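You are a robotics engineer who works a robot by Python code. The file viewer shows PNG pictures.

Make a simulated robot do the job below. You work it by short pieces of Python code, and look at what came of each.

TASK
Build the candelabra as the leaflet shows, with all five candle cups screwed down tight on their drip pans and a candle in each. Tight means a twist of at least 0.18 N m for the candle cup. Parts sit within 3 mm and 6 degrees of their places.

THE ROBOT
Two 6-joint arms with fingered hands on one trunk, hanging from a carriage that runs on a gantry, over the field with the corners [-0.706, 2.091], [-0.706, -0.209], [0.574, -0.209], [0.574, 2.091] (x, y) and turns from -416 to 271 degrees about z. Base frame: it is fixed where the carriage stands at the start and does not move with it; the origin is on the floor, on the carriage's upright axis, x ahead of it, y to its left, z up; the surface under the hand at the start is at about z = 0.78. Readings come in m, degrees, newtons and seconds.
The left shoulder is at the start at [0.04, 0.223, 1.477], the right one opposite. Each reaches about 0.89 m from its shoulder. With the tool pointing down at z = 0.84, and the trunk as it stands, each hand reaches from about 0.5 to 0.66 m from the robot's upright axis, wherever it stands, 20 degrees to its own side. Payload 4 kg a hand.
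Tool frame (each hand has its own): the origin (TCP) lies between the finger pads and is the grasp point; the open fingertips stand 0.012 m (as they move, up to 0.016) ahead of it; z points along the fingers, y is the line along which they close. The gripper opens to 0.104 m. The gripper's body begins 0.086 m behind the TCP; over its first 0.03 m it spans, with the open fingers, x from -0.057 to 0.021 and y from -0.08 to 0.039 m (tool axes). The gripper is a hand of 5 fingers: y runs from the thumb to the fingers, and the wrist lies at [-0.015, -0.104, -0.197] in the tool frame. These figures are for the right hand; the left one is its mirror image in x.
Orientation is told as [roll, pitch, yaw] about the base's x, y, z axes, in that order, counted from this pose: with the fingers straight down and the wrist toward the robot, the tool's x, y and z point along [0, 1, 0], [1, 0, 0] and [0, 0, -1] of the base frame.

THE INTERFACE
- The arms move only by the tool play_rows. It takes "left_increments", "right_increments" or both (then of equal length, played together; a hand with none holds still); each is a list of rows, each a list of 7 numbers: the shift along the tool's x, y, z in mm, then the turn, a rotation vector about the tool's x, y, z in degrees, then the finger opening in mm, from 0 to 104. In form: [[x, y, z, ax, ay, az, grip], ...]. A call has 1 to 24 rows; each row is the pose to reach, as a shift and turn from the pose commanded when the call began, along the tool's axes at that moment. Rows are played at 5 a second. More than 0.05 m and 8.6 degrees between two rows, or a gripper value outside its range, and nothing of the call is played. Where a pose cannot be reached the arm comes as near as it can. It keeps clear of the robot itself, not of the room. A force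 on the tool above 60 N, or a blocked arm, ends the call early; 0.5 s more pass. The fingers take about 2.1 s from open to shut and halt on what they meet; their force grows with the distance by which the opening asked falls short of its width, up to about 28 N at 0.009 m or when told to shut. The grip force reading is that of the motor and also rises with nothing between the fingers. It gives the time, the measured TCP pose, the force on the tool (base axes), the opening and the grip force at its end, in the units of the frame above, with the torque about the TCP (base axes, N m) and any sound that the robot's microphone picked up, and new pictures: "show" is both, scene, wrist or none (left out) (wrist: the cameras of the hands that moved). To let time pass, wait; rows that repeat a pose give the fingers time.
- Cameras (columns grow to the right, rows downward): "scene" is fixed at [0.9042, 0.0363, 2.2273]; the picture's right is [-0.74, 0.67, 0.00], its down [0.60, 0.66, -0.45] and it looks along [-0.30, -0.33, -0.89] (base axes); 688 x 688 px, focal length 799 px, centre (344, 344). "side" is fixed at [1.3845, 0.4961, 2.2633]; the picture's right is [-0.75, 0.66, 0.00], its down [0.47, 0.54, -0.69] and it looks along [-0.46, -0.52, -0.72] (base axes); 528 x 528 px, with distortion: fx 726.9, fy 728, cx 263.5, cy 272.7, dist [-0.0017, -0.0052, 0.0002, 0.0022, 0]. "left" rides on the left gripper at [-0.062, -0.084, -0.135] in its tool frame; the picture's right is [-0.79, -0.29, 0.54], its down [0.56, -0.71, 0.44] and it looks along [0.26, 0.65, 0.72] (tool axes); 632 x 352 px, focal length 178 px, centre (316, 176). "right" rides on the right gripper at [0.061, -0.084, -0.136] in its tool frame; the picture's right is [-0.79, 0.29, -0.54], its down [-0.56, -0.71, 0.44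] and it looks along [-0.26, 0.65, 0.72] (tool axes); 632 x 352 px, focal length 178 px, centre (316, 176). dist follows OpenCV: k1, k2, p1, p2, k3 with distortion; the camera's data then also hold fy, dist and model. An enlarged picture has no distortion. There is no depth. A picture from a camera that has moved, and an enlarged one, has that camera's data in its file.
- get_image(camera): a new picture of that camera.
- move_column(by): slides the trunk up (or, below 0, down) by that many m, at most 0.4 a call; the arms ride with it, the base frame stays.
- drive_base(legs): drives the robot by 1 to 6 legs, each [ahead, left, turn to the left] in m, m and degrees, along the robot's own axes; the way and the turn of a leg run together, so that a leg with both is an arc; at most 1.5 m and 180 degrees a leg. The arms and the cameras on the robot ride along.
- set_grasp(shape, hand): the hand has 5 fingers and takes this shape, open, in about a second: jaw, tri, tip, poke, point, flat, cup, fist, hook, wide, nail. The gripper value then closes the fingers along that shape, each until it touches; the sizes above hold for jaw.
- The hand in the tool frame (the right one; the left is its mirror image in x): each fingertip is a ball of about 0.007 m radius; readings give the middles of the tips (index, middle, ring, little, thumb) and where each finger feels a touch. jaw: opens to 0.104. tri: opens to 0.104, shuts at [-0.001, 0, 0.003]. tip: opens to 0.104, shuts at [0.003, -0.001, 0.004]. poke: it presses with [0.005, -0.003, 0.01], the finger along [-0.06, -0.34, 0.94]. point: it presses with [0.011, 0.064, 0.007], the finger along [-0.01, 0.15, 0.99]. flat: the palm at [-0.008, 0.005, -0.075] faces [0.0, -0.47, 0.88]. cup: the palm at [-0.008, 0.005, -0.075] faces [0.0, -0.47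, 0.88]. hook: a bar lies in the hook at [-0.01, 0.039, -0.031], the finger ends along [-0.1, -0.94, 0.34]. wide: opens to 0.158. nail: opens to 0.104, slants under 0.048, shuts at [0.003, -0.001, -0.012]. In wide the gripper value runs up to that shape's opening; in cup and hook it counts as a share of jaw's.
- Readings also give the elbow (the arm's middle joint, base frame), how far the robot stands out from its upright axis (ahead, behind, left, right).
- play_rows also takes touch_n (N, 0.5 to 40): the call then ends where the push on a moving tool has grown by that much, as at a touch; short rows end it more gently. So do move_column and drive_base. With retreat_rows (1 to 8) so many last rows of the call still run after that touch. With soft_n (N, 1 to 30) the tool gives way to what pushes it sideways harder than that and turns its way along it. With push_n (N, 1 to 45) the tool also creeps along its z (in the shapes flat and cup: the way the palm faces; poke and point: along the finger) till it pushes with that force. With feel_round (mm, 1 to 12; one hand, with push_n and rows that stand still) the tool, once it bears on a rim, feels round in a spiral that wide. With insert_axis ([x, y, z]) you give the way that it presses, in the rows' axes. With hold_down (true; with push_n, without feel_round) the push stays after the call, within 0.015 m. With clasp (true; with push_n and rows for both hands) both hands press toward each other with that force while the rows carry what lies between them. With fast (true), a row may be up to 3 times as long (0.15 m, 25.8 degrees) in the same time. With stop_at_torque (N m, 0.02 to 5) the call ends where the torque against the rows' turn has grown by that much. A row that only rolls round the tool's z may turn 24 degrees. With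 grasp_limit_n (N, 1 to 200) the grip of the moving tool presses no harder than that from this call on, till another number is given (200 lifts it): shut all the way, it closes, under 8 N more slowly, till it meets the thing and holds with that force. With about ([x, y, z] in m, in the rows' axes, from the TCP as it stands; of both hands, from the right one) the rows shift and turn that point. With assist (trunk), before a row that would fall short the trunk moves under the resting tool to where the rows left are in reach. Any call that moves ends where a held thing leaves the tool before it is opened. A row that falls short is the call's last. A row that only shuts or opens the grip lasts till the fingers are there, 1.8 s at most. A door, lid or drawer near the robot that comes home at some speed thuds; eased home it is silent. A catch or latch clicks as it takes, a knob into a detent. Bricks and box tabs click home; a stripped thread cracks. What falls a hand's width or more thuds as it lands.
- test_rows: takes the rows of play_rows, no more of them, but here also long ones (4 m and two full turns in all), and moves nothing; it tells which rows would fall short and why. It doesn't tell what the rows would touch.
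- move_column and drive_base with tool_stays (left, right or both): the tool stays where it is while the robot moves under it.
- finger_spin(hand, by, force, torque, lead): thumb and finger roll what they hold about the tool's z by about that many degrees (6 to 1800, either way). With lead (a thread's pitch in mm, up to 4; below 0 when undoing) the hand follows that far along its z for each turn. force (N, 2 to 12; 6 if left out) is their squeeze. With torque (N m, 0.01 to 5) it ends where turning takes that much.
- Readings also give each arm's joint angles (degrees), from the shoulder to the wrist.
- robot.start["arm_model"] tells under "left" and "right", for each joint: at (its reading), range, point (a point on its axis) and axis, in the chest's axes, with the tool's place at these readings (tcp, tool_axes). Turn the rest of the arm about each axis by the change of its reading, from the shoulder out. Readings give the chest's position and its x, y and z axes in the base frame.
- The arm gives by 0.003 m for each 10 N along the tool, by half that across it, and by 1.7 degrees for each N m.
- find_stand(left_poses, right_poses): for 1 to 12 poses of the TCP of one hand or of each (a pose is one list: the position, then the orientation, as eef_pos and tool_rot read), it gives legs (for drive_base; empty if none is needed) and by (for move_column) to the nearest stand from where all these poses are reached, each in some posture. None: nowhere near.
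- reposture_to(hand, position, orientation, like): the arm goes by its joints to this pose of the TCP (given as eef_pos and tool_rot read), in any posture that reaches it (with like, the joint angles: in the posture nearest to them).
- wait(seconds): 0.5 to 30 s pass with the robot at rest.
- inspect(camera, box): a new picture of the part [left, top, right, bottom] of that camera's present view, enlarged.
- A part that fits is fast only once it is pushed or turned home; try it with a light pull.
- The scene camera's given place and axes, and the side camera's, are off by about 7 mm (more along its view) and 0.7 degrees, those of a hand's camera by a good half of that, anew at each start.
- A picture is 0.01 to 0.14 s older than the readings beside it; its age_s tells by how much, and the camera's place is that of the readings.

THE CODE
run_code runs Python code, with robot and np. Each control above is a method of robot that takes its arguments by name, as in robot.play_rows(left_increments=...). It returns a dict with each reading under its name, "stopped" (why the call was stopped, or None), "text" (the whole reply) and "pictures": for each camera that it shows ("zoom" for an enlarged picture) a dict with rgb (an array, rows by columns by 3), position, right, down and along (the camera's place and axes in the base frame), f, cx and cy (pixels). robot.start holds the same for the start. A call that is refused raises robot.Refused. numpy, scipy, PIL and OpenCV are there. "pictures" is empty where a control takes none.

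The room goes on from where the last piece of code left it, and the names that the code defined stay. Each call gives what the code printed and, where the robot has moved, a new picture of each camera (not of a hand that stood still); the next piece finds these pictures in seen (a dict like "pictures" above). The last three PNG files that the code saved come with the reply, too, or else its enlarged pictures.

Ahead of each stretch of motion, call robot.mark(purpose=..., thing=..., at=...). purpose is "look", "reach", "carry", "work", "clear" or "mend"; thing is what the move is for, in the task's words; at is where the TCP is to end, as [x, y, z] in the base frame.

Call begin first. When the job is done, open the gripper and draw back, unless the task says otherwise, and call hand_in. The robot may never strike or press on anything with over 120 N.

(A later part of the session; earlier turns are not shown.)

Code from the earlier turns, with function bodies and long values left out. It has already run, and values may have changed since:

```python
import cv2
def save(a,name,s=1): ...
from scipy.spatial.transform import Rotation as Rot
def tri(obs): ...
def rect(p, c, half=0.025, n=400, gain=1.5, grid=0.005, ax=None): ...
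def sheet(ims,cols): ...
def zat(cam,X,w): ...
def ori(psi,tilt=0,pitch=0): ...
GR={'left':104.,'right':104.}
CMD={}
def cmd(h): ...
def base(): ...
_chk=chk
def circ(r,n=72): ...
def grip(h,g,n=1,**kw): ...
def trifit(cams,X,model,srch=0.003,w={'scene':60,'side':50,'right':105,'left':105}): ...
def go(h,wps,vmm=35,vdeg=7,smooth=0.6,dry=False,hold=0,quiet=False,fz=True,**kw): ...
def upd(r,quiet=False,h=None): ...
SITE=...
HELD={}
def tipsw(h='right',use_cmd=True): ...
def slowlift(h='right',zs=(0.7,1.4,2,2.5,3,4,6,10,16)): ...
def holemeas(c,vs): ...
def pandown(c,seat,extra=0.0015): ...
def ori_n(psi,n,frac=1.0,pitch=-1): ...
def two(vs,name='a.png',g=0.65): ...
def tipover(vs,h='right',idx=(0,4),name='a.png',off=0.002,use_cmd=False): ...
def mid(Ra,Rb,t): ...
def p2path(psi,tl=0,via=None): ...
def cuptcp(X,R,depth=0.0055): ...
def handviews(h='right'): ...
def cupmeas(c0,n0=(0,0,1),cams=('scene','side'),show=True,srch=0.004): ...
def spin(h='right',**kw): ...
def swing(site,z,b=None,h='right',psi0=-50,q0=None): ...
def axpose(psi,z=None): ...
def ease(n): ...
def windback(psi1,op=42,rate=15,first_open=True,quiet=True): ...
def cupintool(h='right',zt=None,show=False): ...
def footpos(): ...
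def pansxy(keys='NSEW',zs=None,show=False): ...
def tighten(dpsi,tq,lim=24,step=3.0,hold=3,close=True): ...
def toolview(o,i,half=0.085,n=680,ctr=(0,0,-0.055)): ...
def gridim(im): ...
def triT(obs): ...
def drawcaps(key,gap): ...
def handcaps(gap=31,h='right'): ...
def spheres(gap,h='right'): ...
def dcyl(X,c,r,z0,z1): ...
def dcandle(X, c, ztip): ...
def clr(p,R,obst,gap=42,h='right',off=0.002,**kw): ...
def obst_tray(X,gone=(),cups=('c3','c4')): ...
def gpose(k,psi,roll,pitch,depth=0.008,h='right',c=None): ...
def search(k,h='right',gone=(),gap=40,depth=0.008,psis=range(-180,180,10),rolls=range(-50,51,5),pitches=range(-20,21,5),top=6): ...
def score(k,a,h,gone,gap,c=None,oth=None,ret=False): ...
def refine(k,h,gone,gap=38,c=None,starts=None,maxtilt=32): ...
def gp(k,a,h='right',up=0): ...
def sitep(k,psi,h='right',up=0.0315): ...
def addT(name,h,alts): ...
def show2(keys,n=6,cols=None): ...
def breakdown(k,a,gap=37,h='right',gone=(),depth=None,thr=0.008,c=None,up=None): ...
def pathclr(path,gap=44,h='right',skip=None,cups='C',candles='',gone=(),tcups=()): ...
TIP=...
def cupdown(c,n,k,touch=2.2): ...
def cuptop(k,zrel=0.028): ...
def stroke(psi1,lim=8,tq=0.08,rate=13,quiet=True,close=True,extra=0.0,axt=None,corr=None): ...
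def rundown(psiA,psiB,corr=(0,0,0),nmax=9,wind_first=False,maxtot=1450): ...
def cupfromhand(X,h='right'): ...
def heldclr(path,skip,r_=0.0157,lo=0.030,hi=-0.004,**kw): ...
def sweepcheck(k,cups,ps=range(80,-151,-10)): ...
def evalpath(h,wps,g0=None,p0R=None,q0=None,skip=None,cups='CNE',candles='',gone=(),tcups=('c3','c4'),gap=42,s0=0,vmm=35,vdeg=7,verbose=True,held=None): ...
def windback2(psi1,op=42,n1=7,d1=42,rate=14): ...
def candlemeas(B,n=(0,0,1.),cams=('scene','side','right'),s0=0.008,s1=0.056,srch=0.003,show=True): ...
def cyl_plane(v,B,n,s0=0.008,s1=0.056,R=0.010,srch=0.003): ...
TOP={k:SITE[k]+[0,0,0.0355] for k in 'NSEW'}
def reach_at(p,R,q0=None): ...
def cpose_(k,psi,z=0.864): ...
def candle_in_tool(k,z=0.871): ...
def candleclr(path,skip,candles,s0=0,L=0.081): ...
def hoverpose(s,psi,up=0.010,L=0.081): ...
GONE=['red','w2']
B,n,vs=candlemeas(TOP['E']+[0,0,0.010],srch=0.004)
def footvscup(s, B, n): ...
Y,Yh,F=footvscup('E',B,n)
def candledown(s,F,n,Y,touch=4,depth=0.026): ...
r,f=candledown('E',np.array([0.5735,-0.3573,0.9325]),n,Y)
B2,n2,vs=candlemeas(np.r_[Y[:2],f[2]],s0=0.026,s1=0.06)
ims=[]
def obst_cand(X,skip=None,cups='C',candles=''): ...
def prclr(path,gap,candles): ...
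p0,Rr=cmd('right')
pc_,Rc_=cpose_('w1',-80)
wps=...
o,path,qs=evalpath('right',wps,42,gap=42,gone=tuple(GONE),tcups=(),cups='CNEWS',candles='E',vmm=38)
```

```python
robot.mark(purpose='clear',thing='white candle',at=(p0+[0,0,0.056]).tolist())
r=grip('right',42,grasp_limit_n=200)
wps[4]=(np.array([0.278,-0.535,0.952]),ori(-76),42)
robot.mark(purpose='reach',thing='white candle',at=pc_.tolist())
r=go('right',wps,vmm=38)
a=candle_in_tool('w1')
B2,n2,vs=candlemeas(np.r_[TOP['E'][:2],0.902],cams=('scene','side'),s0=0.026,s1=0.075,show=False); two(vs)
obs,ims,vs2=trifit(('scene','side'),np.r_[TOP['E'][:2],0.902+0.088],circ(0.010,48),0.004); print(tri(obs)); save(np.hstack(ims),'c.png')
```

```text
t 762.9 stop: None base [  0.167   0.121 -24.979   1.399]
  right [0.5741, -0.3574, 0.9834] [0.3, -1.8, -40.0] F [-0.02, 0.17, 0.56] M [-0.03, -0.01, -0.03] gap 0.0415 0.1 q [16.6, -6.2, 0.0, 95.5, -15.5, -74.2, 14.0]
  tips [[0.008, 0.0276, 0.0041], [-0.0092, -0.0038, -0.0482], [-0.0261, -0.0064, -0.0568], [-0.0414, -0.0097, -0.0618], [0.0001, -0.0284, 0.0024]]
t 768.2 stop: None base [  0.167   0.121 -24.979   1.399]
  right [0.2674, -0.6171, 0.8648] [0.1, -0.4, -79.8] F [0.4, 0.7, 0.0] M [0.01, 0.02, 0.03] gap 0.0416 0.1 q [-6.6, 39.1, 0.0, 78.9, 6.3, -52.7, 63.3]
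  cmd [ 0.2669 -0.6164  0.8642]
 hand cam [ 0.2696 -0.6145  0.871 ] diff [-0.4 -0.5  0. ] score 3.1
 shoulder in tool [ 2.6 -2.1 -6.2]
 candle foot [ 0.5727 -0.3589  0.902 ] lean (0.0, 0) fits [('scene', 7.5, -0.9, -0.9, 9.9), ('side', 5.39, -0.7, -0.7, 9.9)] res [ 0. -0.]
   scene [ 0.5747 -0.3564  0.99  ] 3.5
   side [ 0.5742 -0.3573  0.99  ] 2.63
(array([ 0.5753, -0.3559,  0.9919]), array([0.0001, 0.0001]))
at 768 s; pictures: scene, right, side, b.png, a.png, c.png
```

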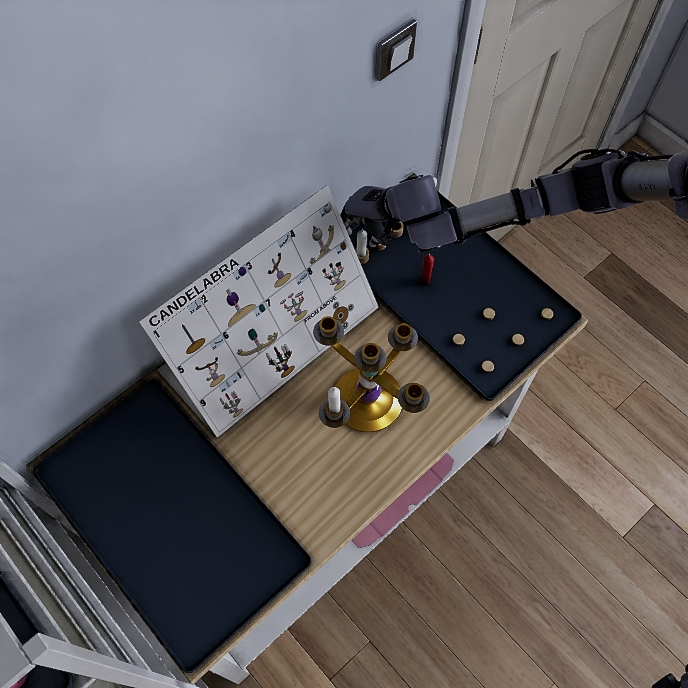

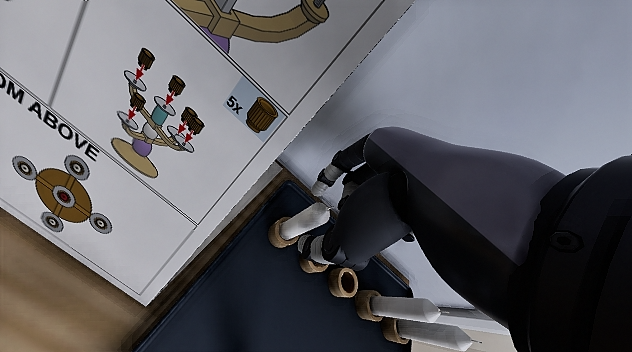

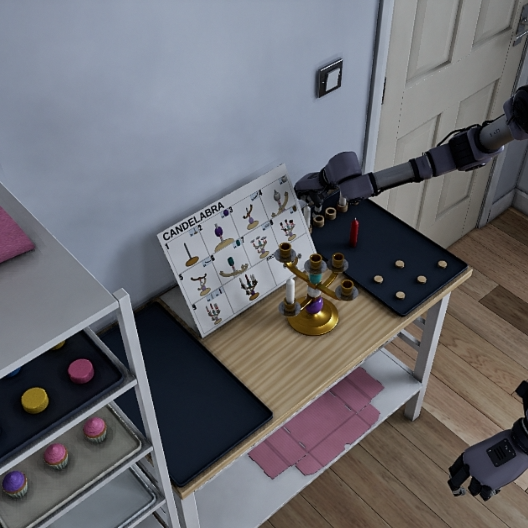

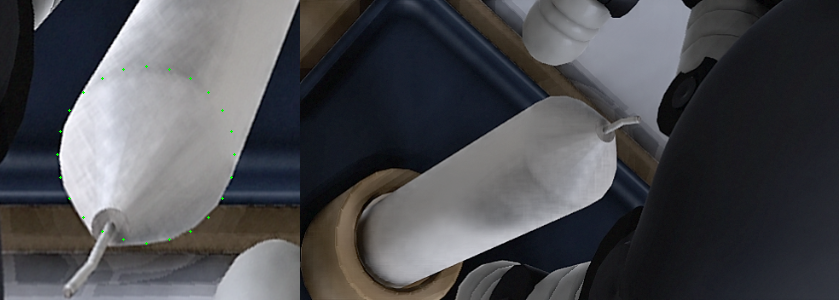

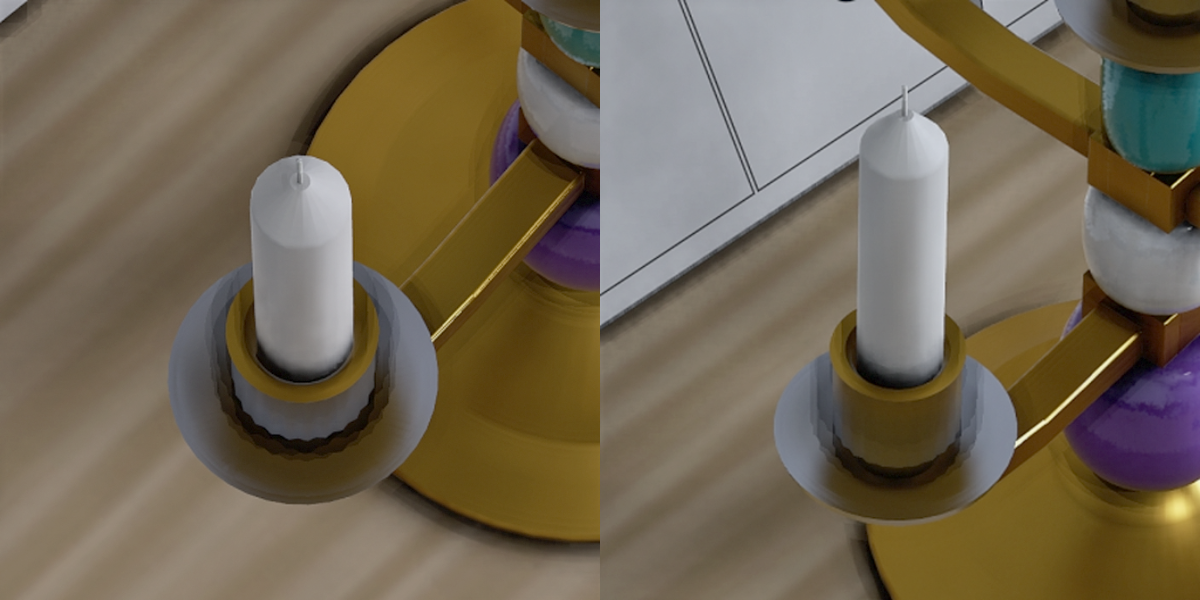

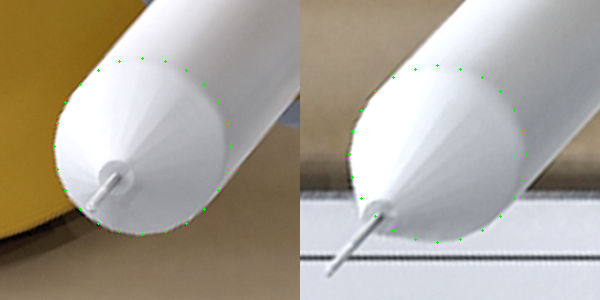

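```python
r=grip('right',0,grasp_limit_n=10)
GONE=['red','w2','w1']; p0,Rr=cmd('right'); TOP['N']=np.array([0.467,-0.2724,0.9718]); pt,Rt=hoverpose('N',-8)
wps=[(p0+[0,0,0.012],Rr,0,6),(p0+[0,0,0.04],Rr,0,14),(p0+[0.002,0.035,0.08],ori(-76),0),(np.array([0.32,-0.45,1.02]),ori(-52),0),(np.array([0.39,-0.335,1.072]),ori(-26),0),(pt+[-0.015,-0.012,0.014],Rt,0),(pt,Rt,0,10)]
o,path,qs=evalpath('right',wps,0,gap=16,gone=tuple(GONE),tcups=(),cups='CNEWS',candles='E'); candleclr(path,'N','E'); print(_chk('right',path,base(),None,False)[0])
```

```text
t 770.1 stop: None base [  0.167   0.121 -24.979   1.399]
  right [0.2674, -0.6171, 0.8647] [0.1, -0.5, -79.8] F [-0.22, 0.08, -0.01] M [0.03, 0.01, 0.0] gap 0.015 10.0 q [-6.6, 39.1, 0.0, 78.8, 6.3, -52.7, 63.3]
  extra {'right_touch': [[0.0047, 0.0059, 0.004], None, None, None, [-0.0004, -0.013, 0.0024]]}
  tips [[0.0056, 0.0112, 0.0042], [-0.0105, -0.0044, -0.0527], [-0.0259, -0.0074, -0.0612], [-0.0419, -0.0103, -0.0662], [-0.0005, -0.0177, 0.0022]]
{'n': 21, 'm': 4, 'step': np.float64(14.0), 'travel': 402, 'cand': (np.float64(76.0), 'cupN', 'tDist'), 'tray': (np.float64(29.4), 'leaf', 'iProx'), 'arm': {'wall': 0.108, 'leaf': 0.066, 'cand': 0.084}}
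 candle clearance [(-21, 'hw1'), (-21, 'hw1'), (-17, 'hw1'), (-5, 'hw1'), (12, 'hw1'), (35, 'hw1'), (36, 'leaf'), (34, 'leaf'), (54, 'leaf'), (82, 'panW'), (62, 'panW'), (38, 'cupW'), (31, 'cupW'), (42, 'cupW'), (59, 'panC'), (47, 'cupN'), (22, 'cupN'), (9, 'cupN'), (4, 'cupN'), (0, 'cupN'), (-1, 'cupN')]
[48, 49, 50, 51, 54, 46, 38, 32, 26, 20, 15, 11, 8, 5, 4, 4, 7, 9, 10, 11, 12]
at 770 s; pictures: scene, right, side
```

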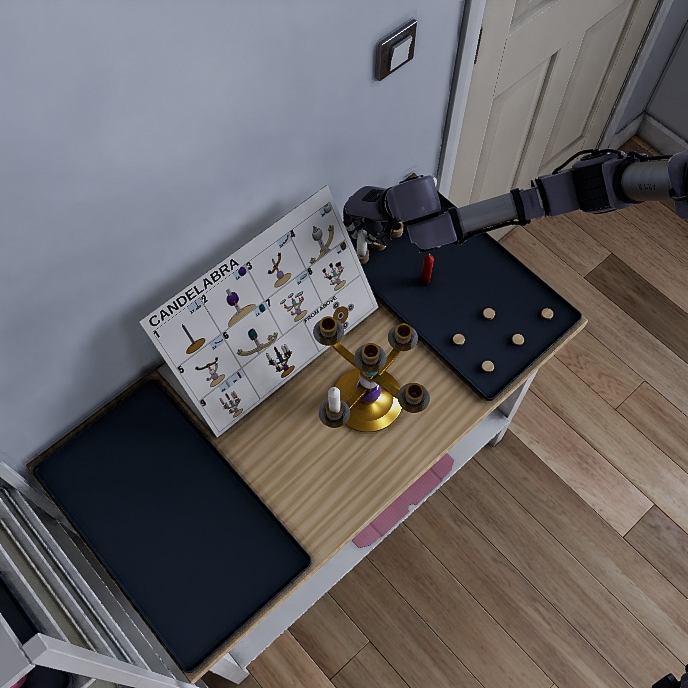

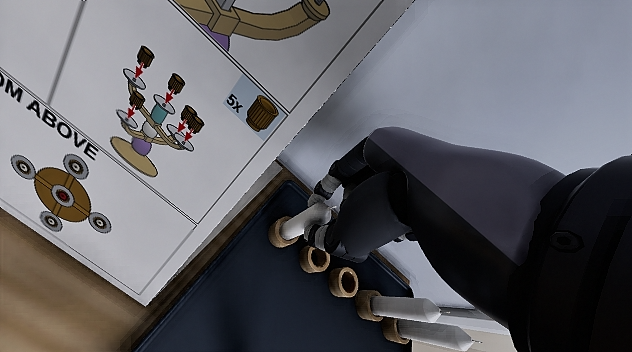

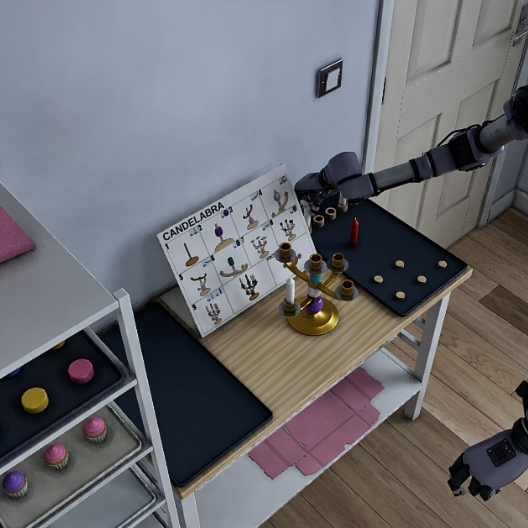

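```python
wps=[(p0+[0,0,0.012],Rr,0,6),(p0+[0,0,0.04],Rr,0,14),(p0+[0.002,0.035,0.08],ori(-76),0),(np.array([0.345,-0.465,1.02]),ori(-54),0),(np.array([0.418,-0.35,1.068]),ori(-27),0),(pt+[-0.01,-0.014,0.012],Rt,0),(pt,Rt,0,10)]
o,path,qs=evalpath('right',wps,0,gap=16,gone=tuple(GONE),tcups=(),cups='CNEWS',candles='E'); candleclr(path,'N','E')
assert o['m']>5
robot.mark(purpose='carry',thing='white candle',at=(pt-[0,0,0.031]).tolist())
r=go('right',wps)
B,n,vs=candlemeas(TOP['N']+[0,0,0.010],srch=0.004); two(vs[:2])
TIP['N']=TOP['N']-[0,0,0.026]; Y,Yh,F=footvscup('N',B,n)
```

```text
{'n': 21, 'm': 9, 'step': np.float64(10.3), 'travel': 334, 'cand': (np.float64(64.6), 'cupC', 'iDist'), 'tray': (np.float64(25.4), 'leaf', 'iProx'), 'arm': {'wall': 0.108, 'leaf': 0.066, 'cand': 0.084}}
 candle clearance [(-21, 'hw1'), (-21, 'hw1'), (-18, 'hw1'), (-5, 'hw1'), (11, 'hw1'), (34, 'hw1'), (33, 'leaf'), (24, 'leaf'), (42, 'leaf'), (71, 'leaf'), (62, 'panW'), (37, 'cupW'), (28, 'cupW'), (38, 'cupW'), (30, 'panC'), (30, 'panC'), (22, 'cupN'), (8, 'cupN'), (4, 'cupN'), (0, 'cupN'), (-1, 'cupN')]
t 774.8 stop: None base [  0.167   0.121 -24.979   1.399]
  right [0.4664, -0.2769, 1.064] [-0.2, -0.2, -7.8] F [0.1, -0.2, 0.0] M [-0.02, 0.01, 0.01] gap 0.0149 10.1 q [6.1, -2.5, 0.0, 131.5, 8.1, -101.7, -13.5]
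  extra {'right_touch': [[0.005, 0.0066, 0.0039], None, None, None, [-0.0006, -0.0115, 0.003]]}
  cmd [ 0.4671 -0.2758  1.063 ]
 candle foot [ 0.4647 -0.2738  0.9818] lean (0.9, -5) fits [('scene', 4.89, -0.3, 0.2, 9.9), ('side', 6.22, -0.2, 0.4, 9.9), ('right', 4.84, -2.6, -2.1, 10.0)] res [ 0.15 -0.14  0.01]
 cup N [ 0.4666 -0.2726  0.9717] over tip 25.9 [np.float64(2.1), np.float64(2.6)] [0.17 0.17]
   scene [ 0.4642 -0.274   0.9818] 3.76
   side [ 0.4646 -0.2741  0.9818] 3.09
 mouth by hand cam [ 0.4662 -0.2721  0.9718] 2.3 foot by fixed cams [ 0.4642 -0.2742  0.9813] [0.16 0.16]
at 775 s; pictures: scene, right, side, b.png, a.png, c.png
```

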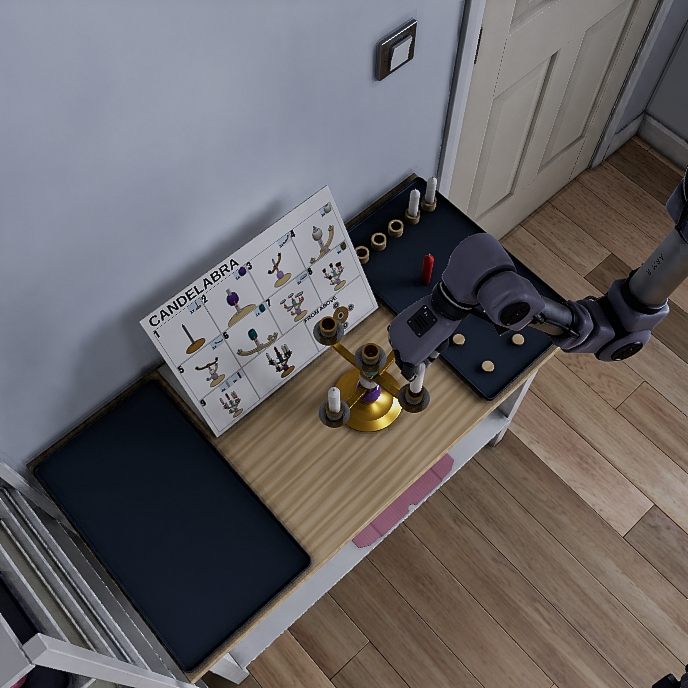

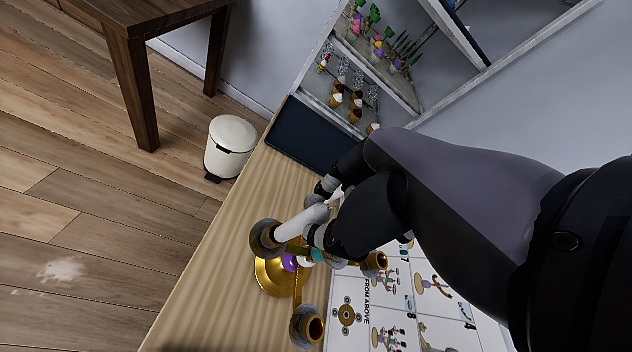

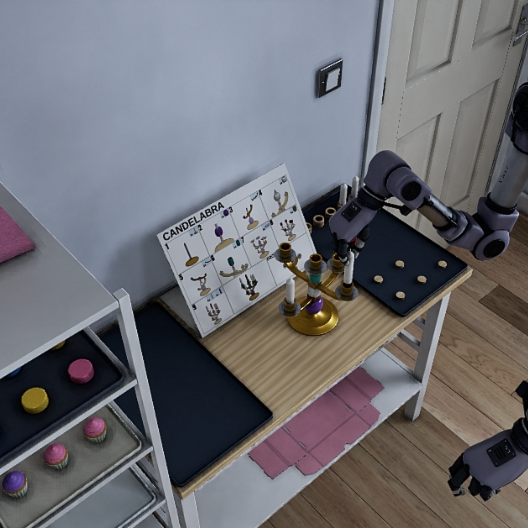

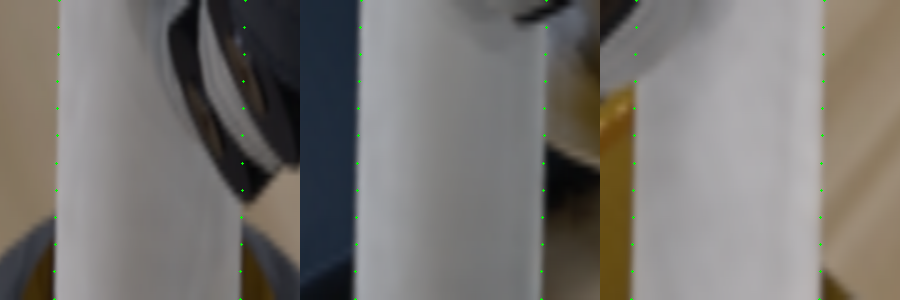

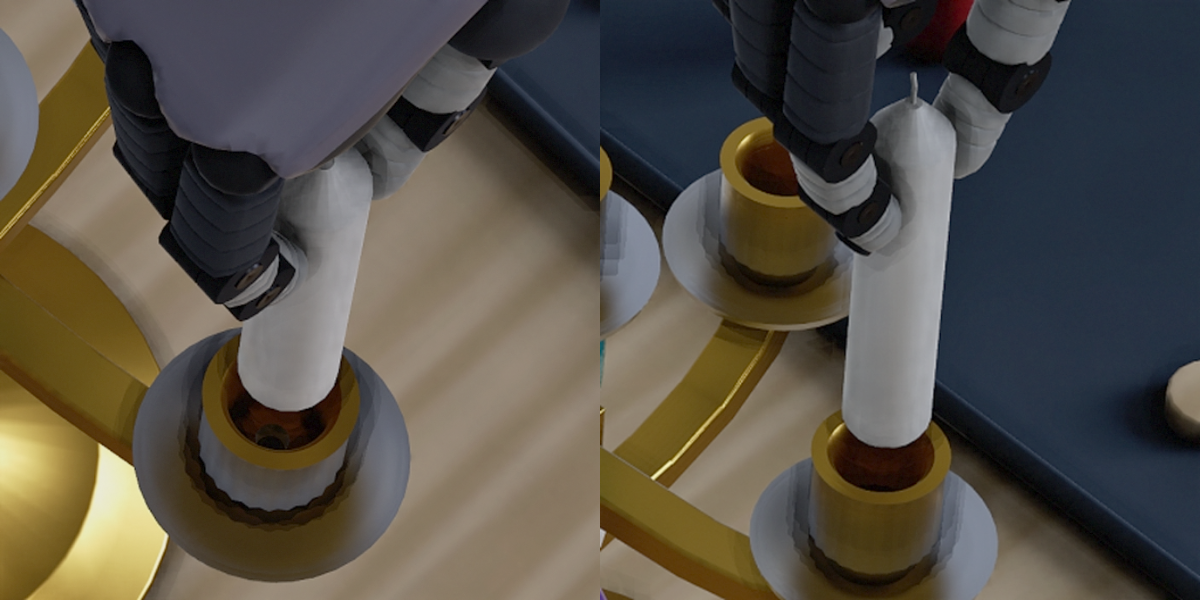

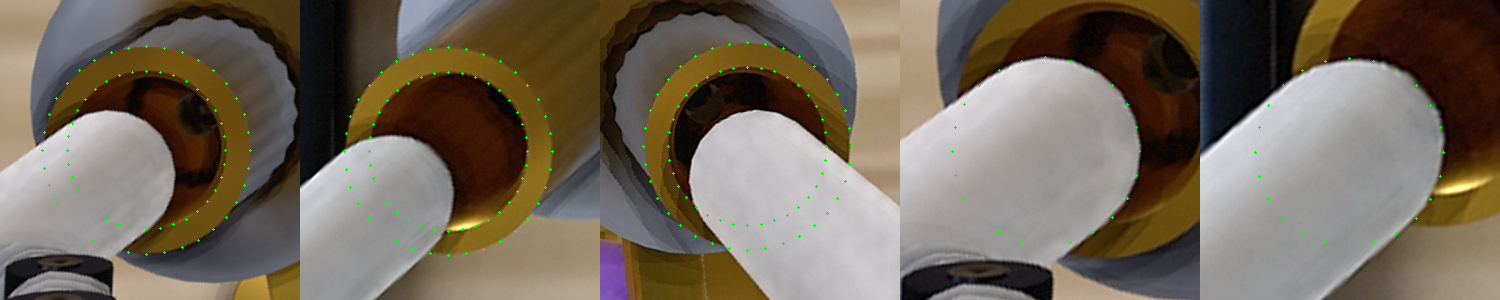

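```python
TOP['N']=Y.copy()
r,f=candledown('N',np.array([0.4644,-0.274,0.9814]),n,Y)
B2,n2,vs=candlemeas(np.r_[Y[:2],f[2]],s0=0.026,s1=0.055); two(vs[:2])
p0,Rr=cmd('right'); pc_,Rc_=cpose_('red2',-80,0.861); pc_[:2]+=[0.0005,0.001]
wps=[(p0+[0,0,0.02],Rr,42,10),(p0+[0,0,0.052],Rr,42,16),(np.array([0.425,-0.32,1.085]),ori(-20),42),(np.array([0.32,-0.42,1.0]),ori(-55),42),(pc_+[0.012,0.006,0.06],Rc_,42),(pc_+[0,0,0.03],Rc_,42,14),(pc_,Rc_,42,8)]
o,path,qs=evalpath('right',wps,42,gap=42,gone=tuple(GONE),tcups=(),cups='CNEWS',candles='EN',vmm=38); prclr(path,42,'EN'); print(_chk('right',path,base(),None,False)[0])
```

```text
t 777.5 stop: stopped in row 10 (right hand): the force on the tool changed by as much as was asked; the commanded pose now lies on the row's line, as far along as the tool got base [  0.167   0.121 -24.979   1.399]
  right [0.4689, -0.2739, 1.0314] [-0.1, -1.1, -7.9] F [0.3, -0.5, 0.7] M [0.02, -0.01, -0.01] gap 0.0149 10.0 q [2.1, -2.6, 0.0, 129.0, 8.2, -94.5, -14.5]
  extra {'right_touch': [[0.0054, 0.0067, 0.0044], None, None, None, [-0.0006, -0.0116, 0.0029]]}
  cmd [ 0.4679 -0.2742  1.0314]
 foot depth by command 22.0 mm [0.0056, 0.0112, 0.0042] [0.0005, -0.0176, 0.002]
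 candle foot [ 0.4666 -0.2717  0.9497] lean (0.2, -45) fits [('scene', 5.31, -1.0, -0.9, 9.4), ('side', 6.2, -0.2, -0.1, 10.0), ('right', 5.17, 0.6, 0.6, 9.9)] res [ 0.38 -0.38  0.03]
{'n': 23, 'm': 6, 'step': np.float64(10.5), 'travel': 350, 'cand': (np.float64(6.7), 'candleN', 'mMid'), 'tray': (np.float64(4.1), 'red2', 'mMid'), 'arm': {'wall': 0.24, 'leaf': 0.19, 'cand': 0.133}}
 cand [(7, 'N'), (7, 'N'), (10, 'N'), (16, 'N'), (21, 'N'), (26, 'N'), (49, 'N'), (68, 'C'), (67, 'C'), (79, 'C'), (81, 'W'), (79, 'W'), (90, 'W'), (111, 'W'), (127, 'W'), (143, 'W'), (141, 'W'), (135, 'W'), (130, 'W'), (125, 'W'), (120, 'W'), (117, 'W'), (115, 'W')]
 tray [(237, 'tray'), (245, 'tray'), (256, 'tray'), (270, 'tray'), (283, 'tray'), (287, 'tray'), (272, 'leaf'), (248, 'leaf'), (224, 'leaf'), (201, 'leaf'), (179, 'leaf'), (153, 'red2'), (121, 'red2'), (88, 'red2'), (54, 'red2'), (30, 'red2'), (20, 'red2'), (16, 'red2'), (11, 'red2'), (8, 'red2'), (8, 'red2'), (5, 'red2'), (4, 'red2')]
[14, 13, 12, 11, 9, 7, 6, 6, 7, 9, 11, 14, 17, 20, 24, 28, 28, 29, 30, 31, 32, 32, 33]
at 777 s; pictures: scene, right, side, b.png, a.png
```

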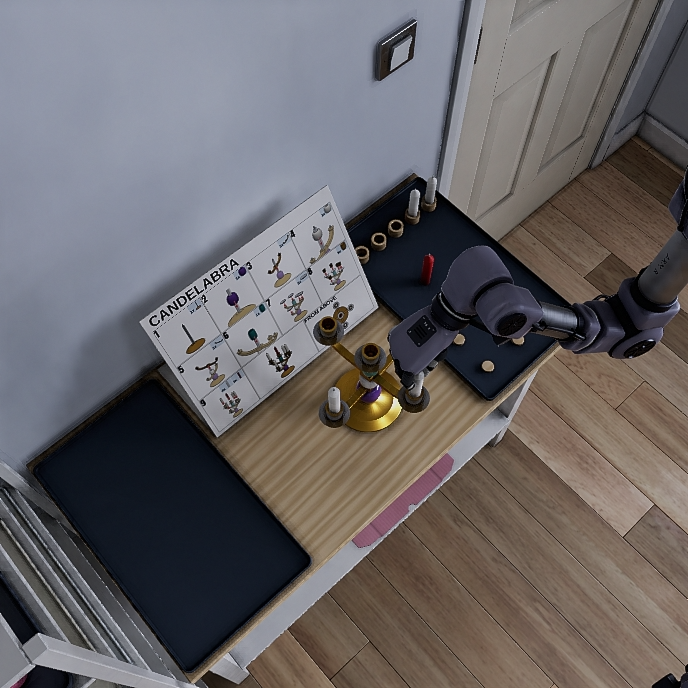

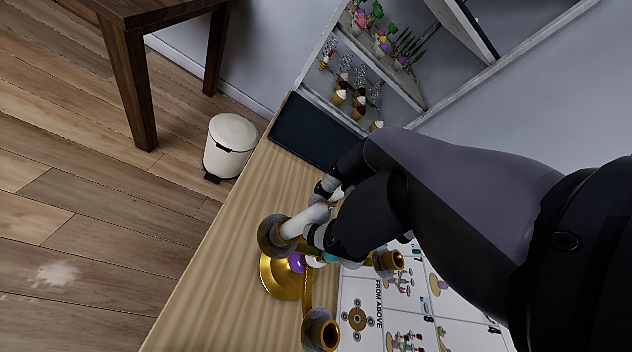

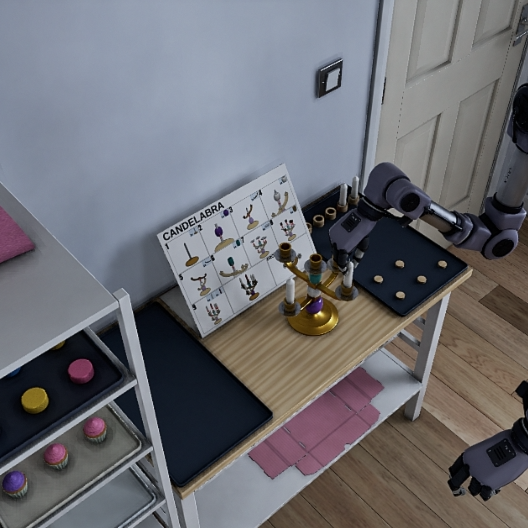

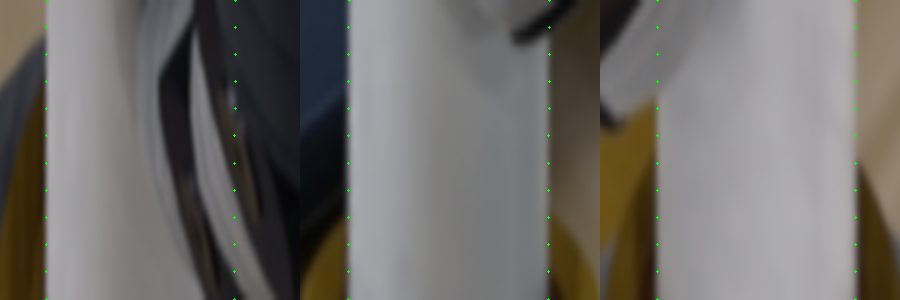

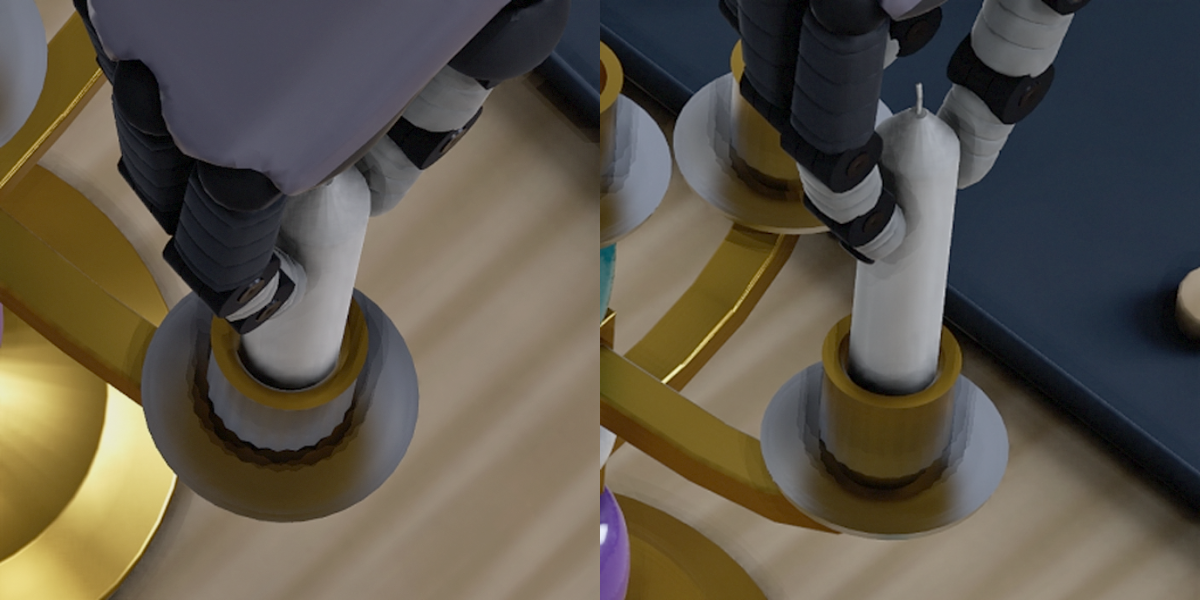

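```python
robot.mark(purpose='clear',thing='white candle',at=(p0+[0,0,0.052]).tolist())
r=grip('right',42,grasp_limit_n=200)
pc_,Rc_=cpose_('red2',-80,0.863); pc_[:2]+=[0.0005,0.001]
wps=[(p0+[0,0,0.02],Rr,42,10),(p0+[0,0,0.05],Rr,42,16),(np.array([0.44,-0.325,1.08]),ori(-20),42),(np.array([0.33,-0.425,1.0]),ori(-55),42),(pc_+[0.012,0.004,0.06],Rc_,42),(pc_+[0,0,0.03],Rc_,42,14),(pc_,Rc_,42,7)]
o,path,qs=evalpath('right',wps,42,gap=42,gone=tuple(GONE),tcups=(),cups='CNEWS',candles='EN',vmm=38); prclr(path,42,'EN')
assert o['m']>5
robot.mark(purpose='reach',thing='red candle',at=pc_.tolist())
r=go('right',wps,vmm=38)
a=candle_in_tool('red2',0.870)
obs,ims,vs2=trifit(('scene','side'),np.r_[TOP['N'][:2],1.040],circ(0.010,48),0.004); print(tri(obs)); save(np.hstack(ims),'c.png')
```

```text
t 778.9 stop: None base [  0.167   0.121 -24.979   1.399]
  right [0.4687, -0.2745, 1.0311] [-0.1, -1.0, -7.9] F [0.1, -0.04, 0.74] M [-0.05, -0.04, 0.02] gap 0.0418 0.1 q [2.0, -2.6, 0.0, 129.0, 8.2, -94.5, -14.5]
  tips [[0.0082, 0.0268, 0.0039], [-0.0098, -0.0051, -0.0479], [-0.0262, -0.0074, -0.0559], [-0.0417, -0.0099, -0.0632], [-0.0004, -0.0302, 0.0025]]
{'n': 23, 'm': 9, 'step': np.float64(10.9), 'travel': 341, 'cand': (np.float64(6.8), 'candleN', 'mMid'), 'tray': (np.float64(5.0), 'red2', 'mMid'), 'arm': {'wall': 0.24, 'leaf': 0.191, 'cand': 0.129}}
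 cand [(7, 'N'), (7, 'N'), (10, 'N'), (16, 'N'), (21, 'N'), (33, 'N'), (54, 'N'), (55, 'C'), (58, 'C'), (78, 'C'), (78, 'W'), (81, 'W'), (96, 'W'), (114, 'W'), (134, 'W'), (146, 'W'), (140, 'W'), (134, 'W'), (130, 'W'), (125, 'W'), (121, 'W'), (118, 'W'), (116, 'W')]
 tray [(238, 'tray'), (246, 'tray'), (257, 'tray'), (271, 'tray'), (282, 'tray'), (283, 'tray'), (259, 'leaf'), (235, 'leaf'), (211, 'leaf'), (188, 'leaf'), (166, 'leaf'), (142, 'leaf'), (110, 'red2'), (76, 'red2'), (46, 'red2'), (27, 'red2'), (19, 'red2'), (15, 'red2'), (10, 'red2'), (8, 'red2'), (8, 'red2'), (6, 'red2'), (5, 'red2')]
t 783.9 stop: None base [  0.167   0.121 -24.979   1.399]
  right [0.2082, -0.4845, 0.864] [-0.1, -0.2, -79.7] F [-0.5, 0.1, -0.7] M [0.02, 0.01, -0.03] gap 0.0421 0.1 q [-32.9, 39.0, 0.0, 104.5, -5.6, -58.0, 83.1]
  cmd [ 0.2075 -0.4843  0.8632]
 hand cam [ 0.2093 -0.4833  0.87  ] diff [-0.9 -0.3  0. ] score 2.2
 shoulder in tool [ 1.3 -0.9 -6. ]
   scene [ 0.4668 -0.2719  1.04  ] 2.53
   side [ 0.4669 -0.2723  1.04  ] 2.61
(array([ 0.467 , -0.272 ,  1.0403]), array([0.0002, 0.0002]))
at 784 s; pictures: scene, right, side, b.png, c.png
```

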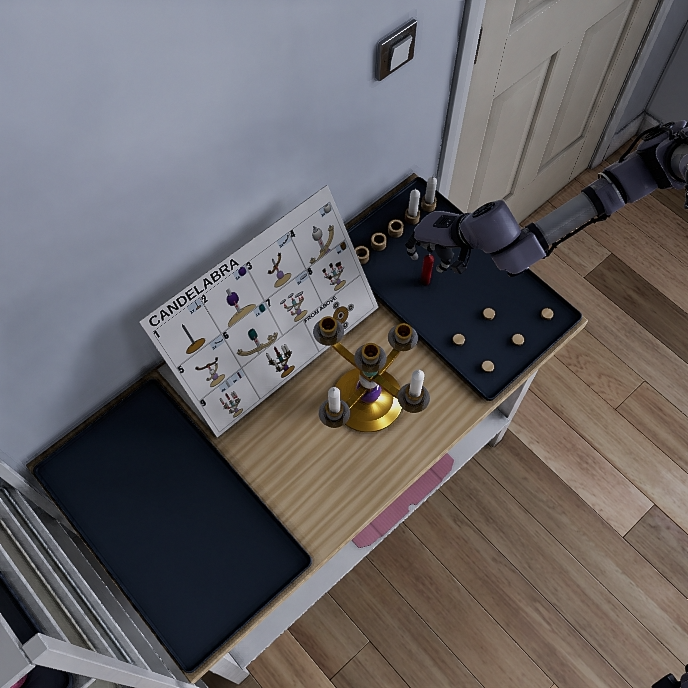

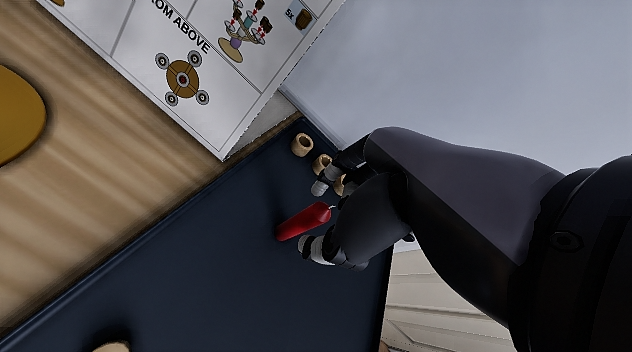

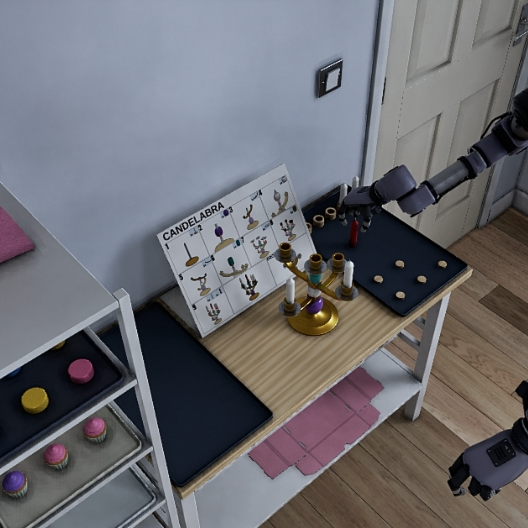

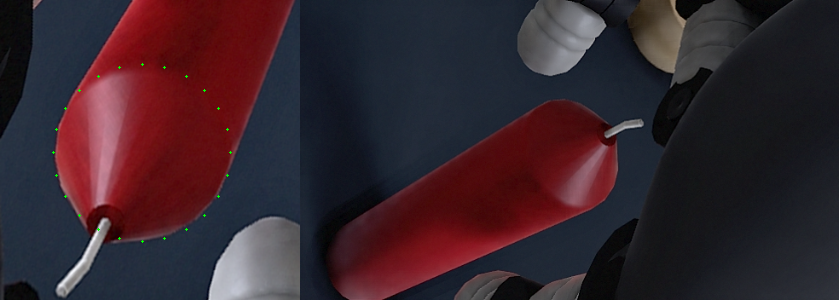

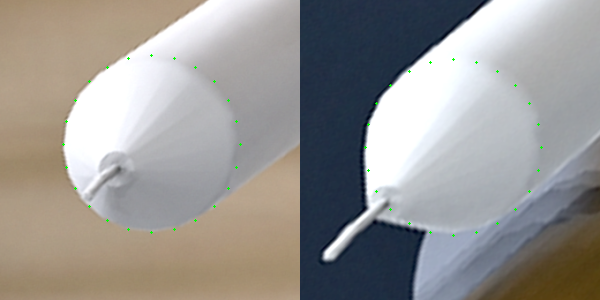

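```python
p0,Rr=cmd('right')
r=robot.play_rows(right_increments=[[-1.2,0,0,0,0,0,42],[-1.2,0,0,0,0,0,0]],grasp_limit_n=8); GR['right']=0; CMD['right']=(p0+Rr@np.array([-0.0012,0,0]),Rr); upd(r,h='right'); print(r['right_fingertips'])
assert 0.012<r['right_finger_gap']<0.02 or True
GONE=['red','w2','w1','red2']; p0,Rr=cmd('right'); pt,Rt=hoverpose('C',-40); pt=pt+[0.001,0.0005,0]
wps=[(p0+[0,0,0.012],Rr,0,7),(p0+[0.006,0,0.05],Rr,0,18),(np.array([0.30,-0.455,1.02]),ori(-64),0),(np.array([0.40,-0.415,1.093]),ori(-49),0),(pt+[-0.018,-0.008,0.014],Rt,0),(pt,Rt,0,10)]
o,path,qs=evalpath('right',wps,0,gap=16,gone=tuple(GONE),tcups=(),cups='CNEWS',candles='EN'); candleclr(path,'C','EN'); print(_chk('right',path,base(),None,False)[0])
save(255*(zat('right',p0,105)['rgb']/255.)**0.7,'c.png')
```

```text
t 785.9 stop: None base [  0.167   0.121 -24.979   1.399]
  right [0.207, -0.4845, 0.8637] [-0.1, -0.2, -79.7] F [-0.7, 0.7, 0.5] M [0.02, -0.02, 0.03] gap 0.0148 7.6 q [-33.0, 39.1, 0.0, 104.4, -5.5, -57.8, 83.3]
  extra {'right_touch': [[0.0059, 0.0058, 0.0039], None, None, None, [0.0011, -0.0123, 0.0032]]}
[[0.0057, 0.0101, 0.004], [-0.0098, -0.0033, -0.0521], [-0.0256, -0.0063, -0.0603], [-0.042, -0.0098, -0.0657], [-0.0019, -0.0178, 0.0027]]
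{'n': 18, 'm': 11, 'step': np.float64(14.8), 'travel': 347, 'cand': (np.float64(76.4), 'cupC', 'tDist'), 'tray': (np.float64(45.9), 'hred2', 'tDist'), 'arm': {'wall': 0.24, 'leaf': 0.192, 'cand': 0.131}}
 candle clearance [(-22, 'hred2'), (-20, 'hred2'), (-14, 'hred2'), (2, 'hred2'), (22, 'hred2'), (49, 'hred2'), (81, 'hred2'), (87, 'panW'), (75, 'panW'), (60, 'cupW'), (56, 'cupW'), (67, 'cupW'), (50, 'cupC'), (22, 'cupC'), (9, 'cupC'), (4, 'cupC'), (0, 'cupC'), (-1, 'cupC')]
[32, 31, 30, 28, 27, 24, 20, 16, 13, 12, 11, 12, 13, 12, 12, 13, 14, 14]
at 786 s; pictures: scene, right, side, c.png
```

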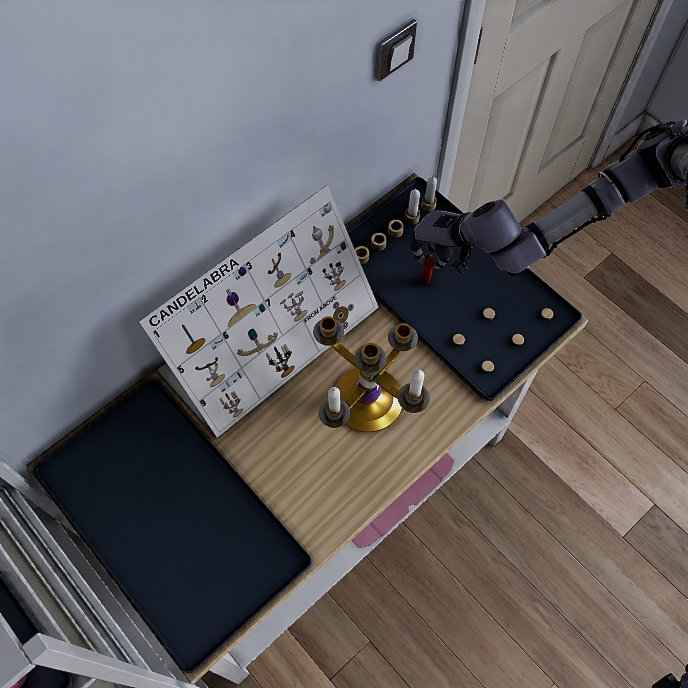

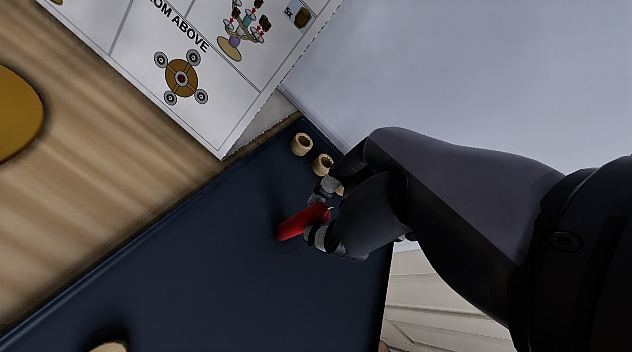

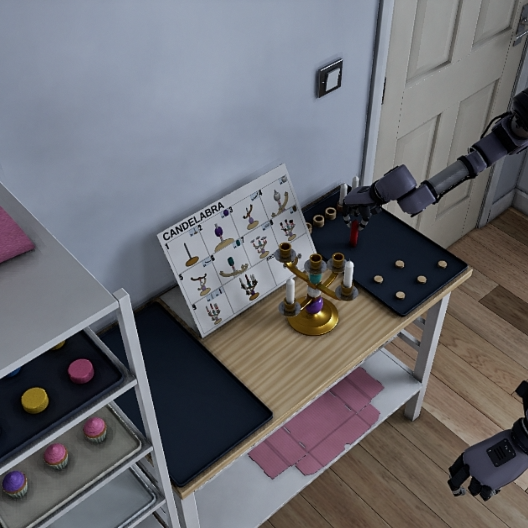

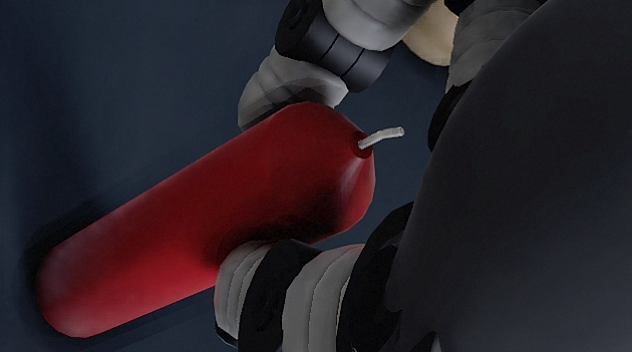

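```python
pt=pt+[0,0,0.002]; wps[-1]=(pt,Rt,0,10)
robot.mark(purpose='carry',thing='red candle',at=(pt-[0,0,0.032]).tolist())
r=go('right',wps,vmm=30)
B,n,vs=candlemeas(TOP['C']+[0,0,0.010],srch=0.005); two(vs[:2])
Y,Yh,F=footvscup('C',B,n)
```

```text
t 790.2 stop: None base [  0.167   0.121 -24.979   1.399]
  right [0.4784, -0.3699, 1.0879] [0.0, -0.3, -39.8] F [-0.4, -0.6, -0.5] M [0.03, 0.02, 0.0] gap 0.0141 8.1 q [14.3, 4.8, 0.0, 121.9, -4.6, -100.2, 12.9]
  extra {'right_touch': [[0.0058, 0.0064, 0.0038], None, None, None, [0.0022, -0.0126, 0.0032]]}
  cmd [ 0.4782 -0.3718  1.0883]
 candle foot [ 0.4783 -0.367   1.0054] lean (0.5, 14) fits [('scene', 4.46, -2.3, -2.2, 9.9), ('side', 4.92, -2.2, -1.9, 10.0), ('right', 4.68, 0.6, 1.0, 10.2)] res [ 0.03 -0.03  0.  ]
 cup C [ 0.4783 -0.3702  0.9953] over tip 25.7 [np.float64(2.1), np.float64(2.9)] [0.14 0.14]
   scene [ 0.4768 -0.3683  1.0054] 2.62
   side [ 0.4762 -0.3694  1.0054] 1.93
 mouth by hand cam [ 0.4785 -0.3695  0.9954] 2.3 foot by fixed cams [ 0.4778 -0.3676  1.0078] [0.16 0.16]
at 790 s; pictures: scene, right, side, b.png, a.png, c.png
```

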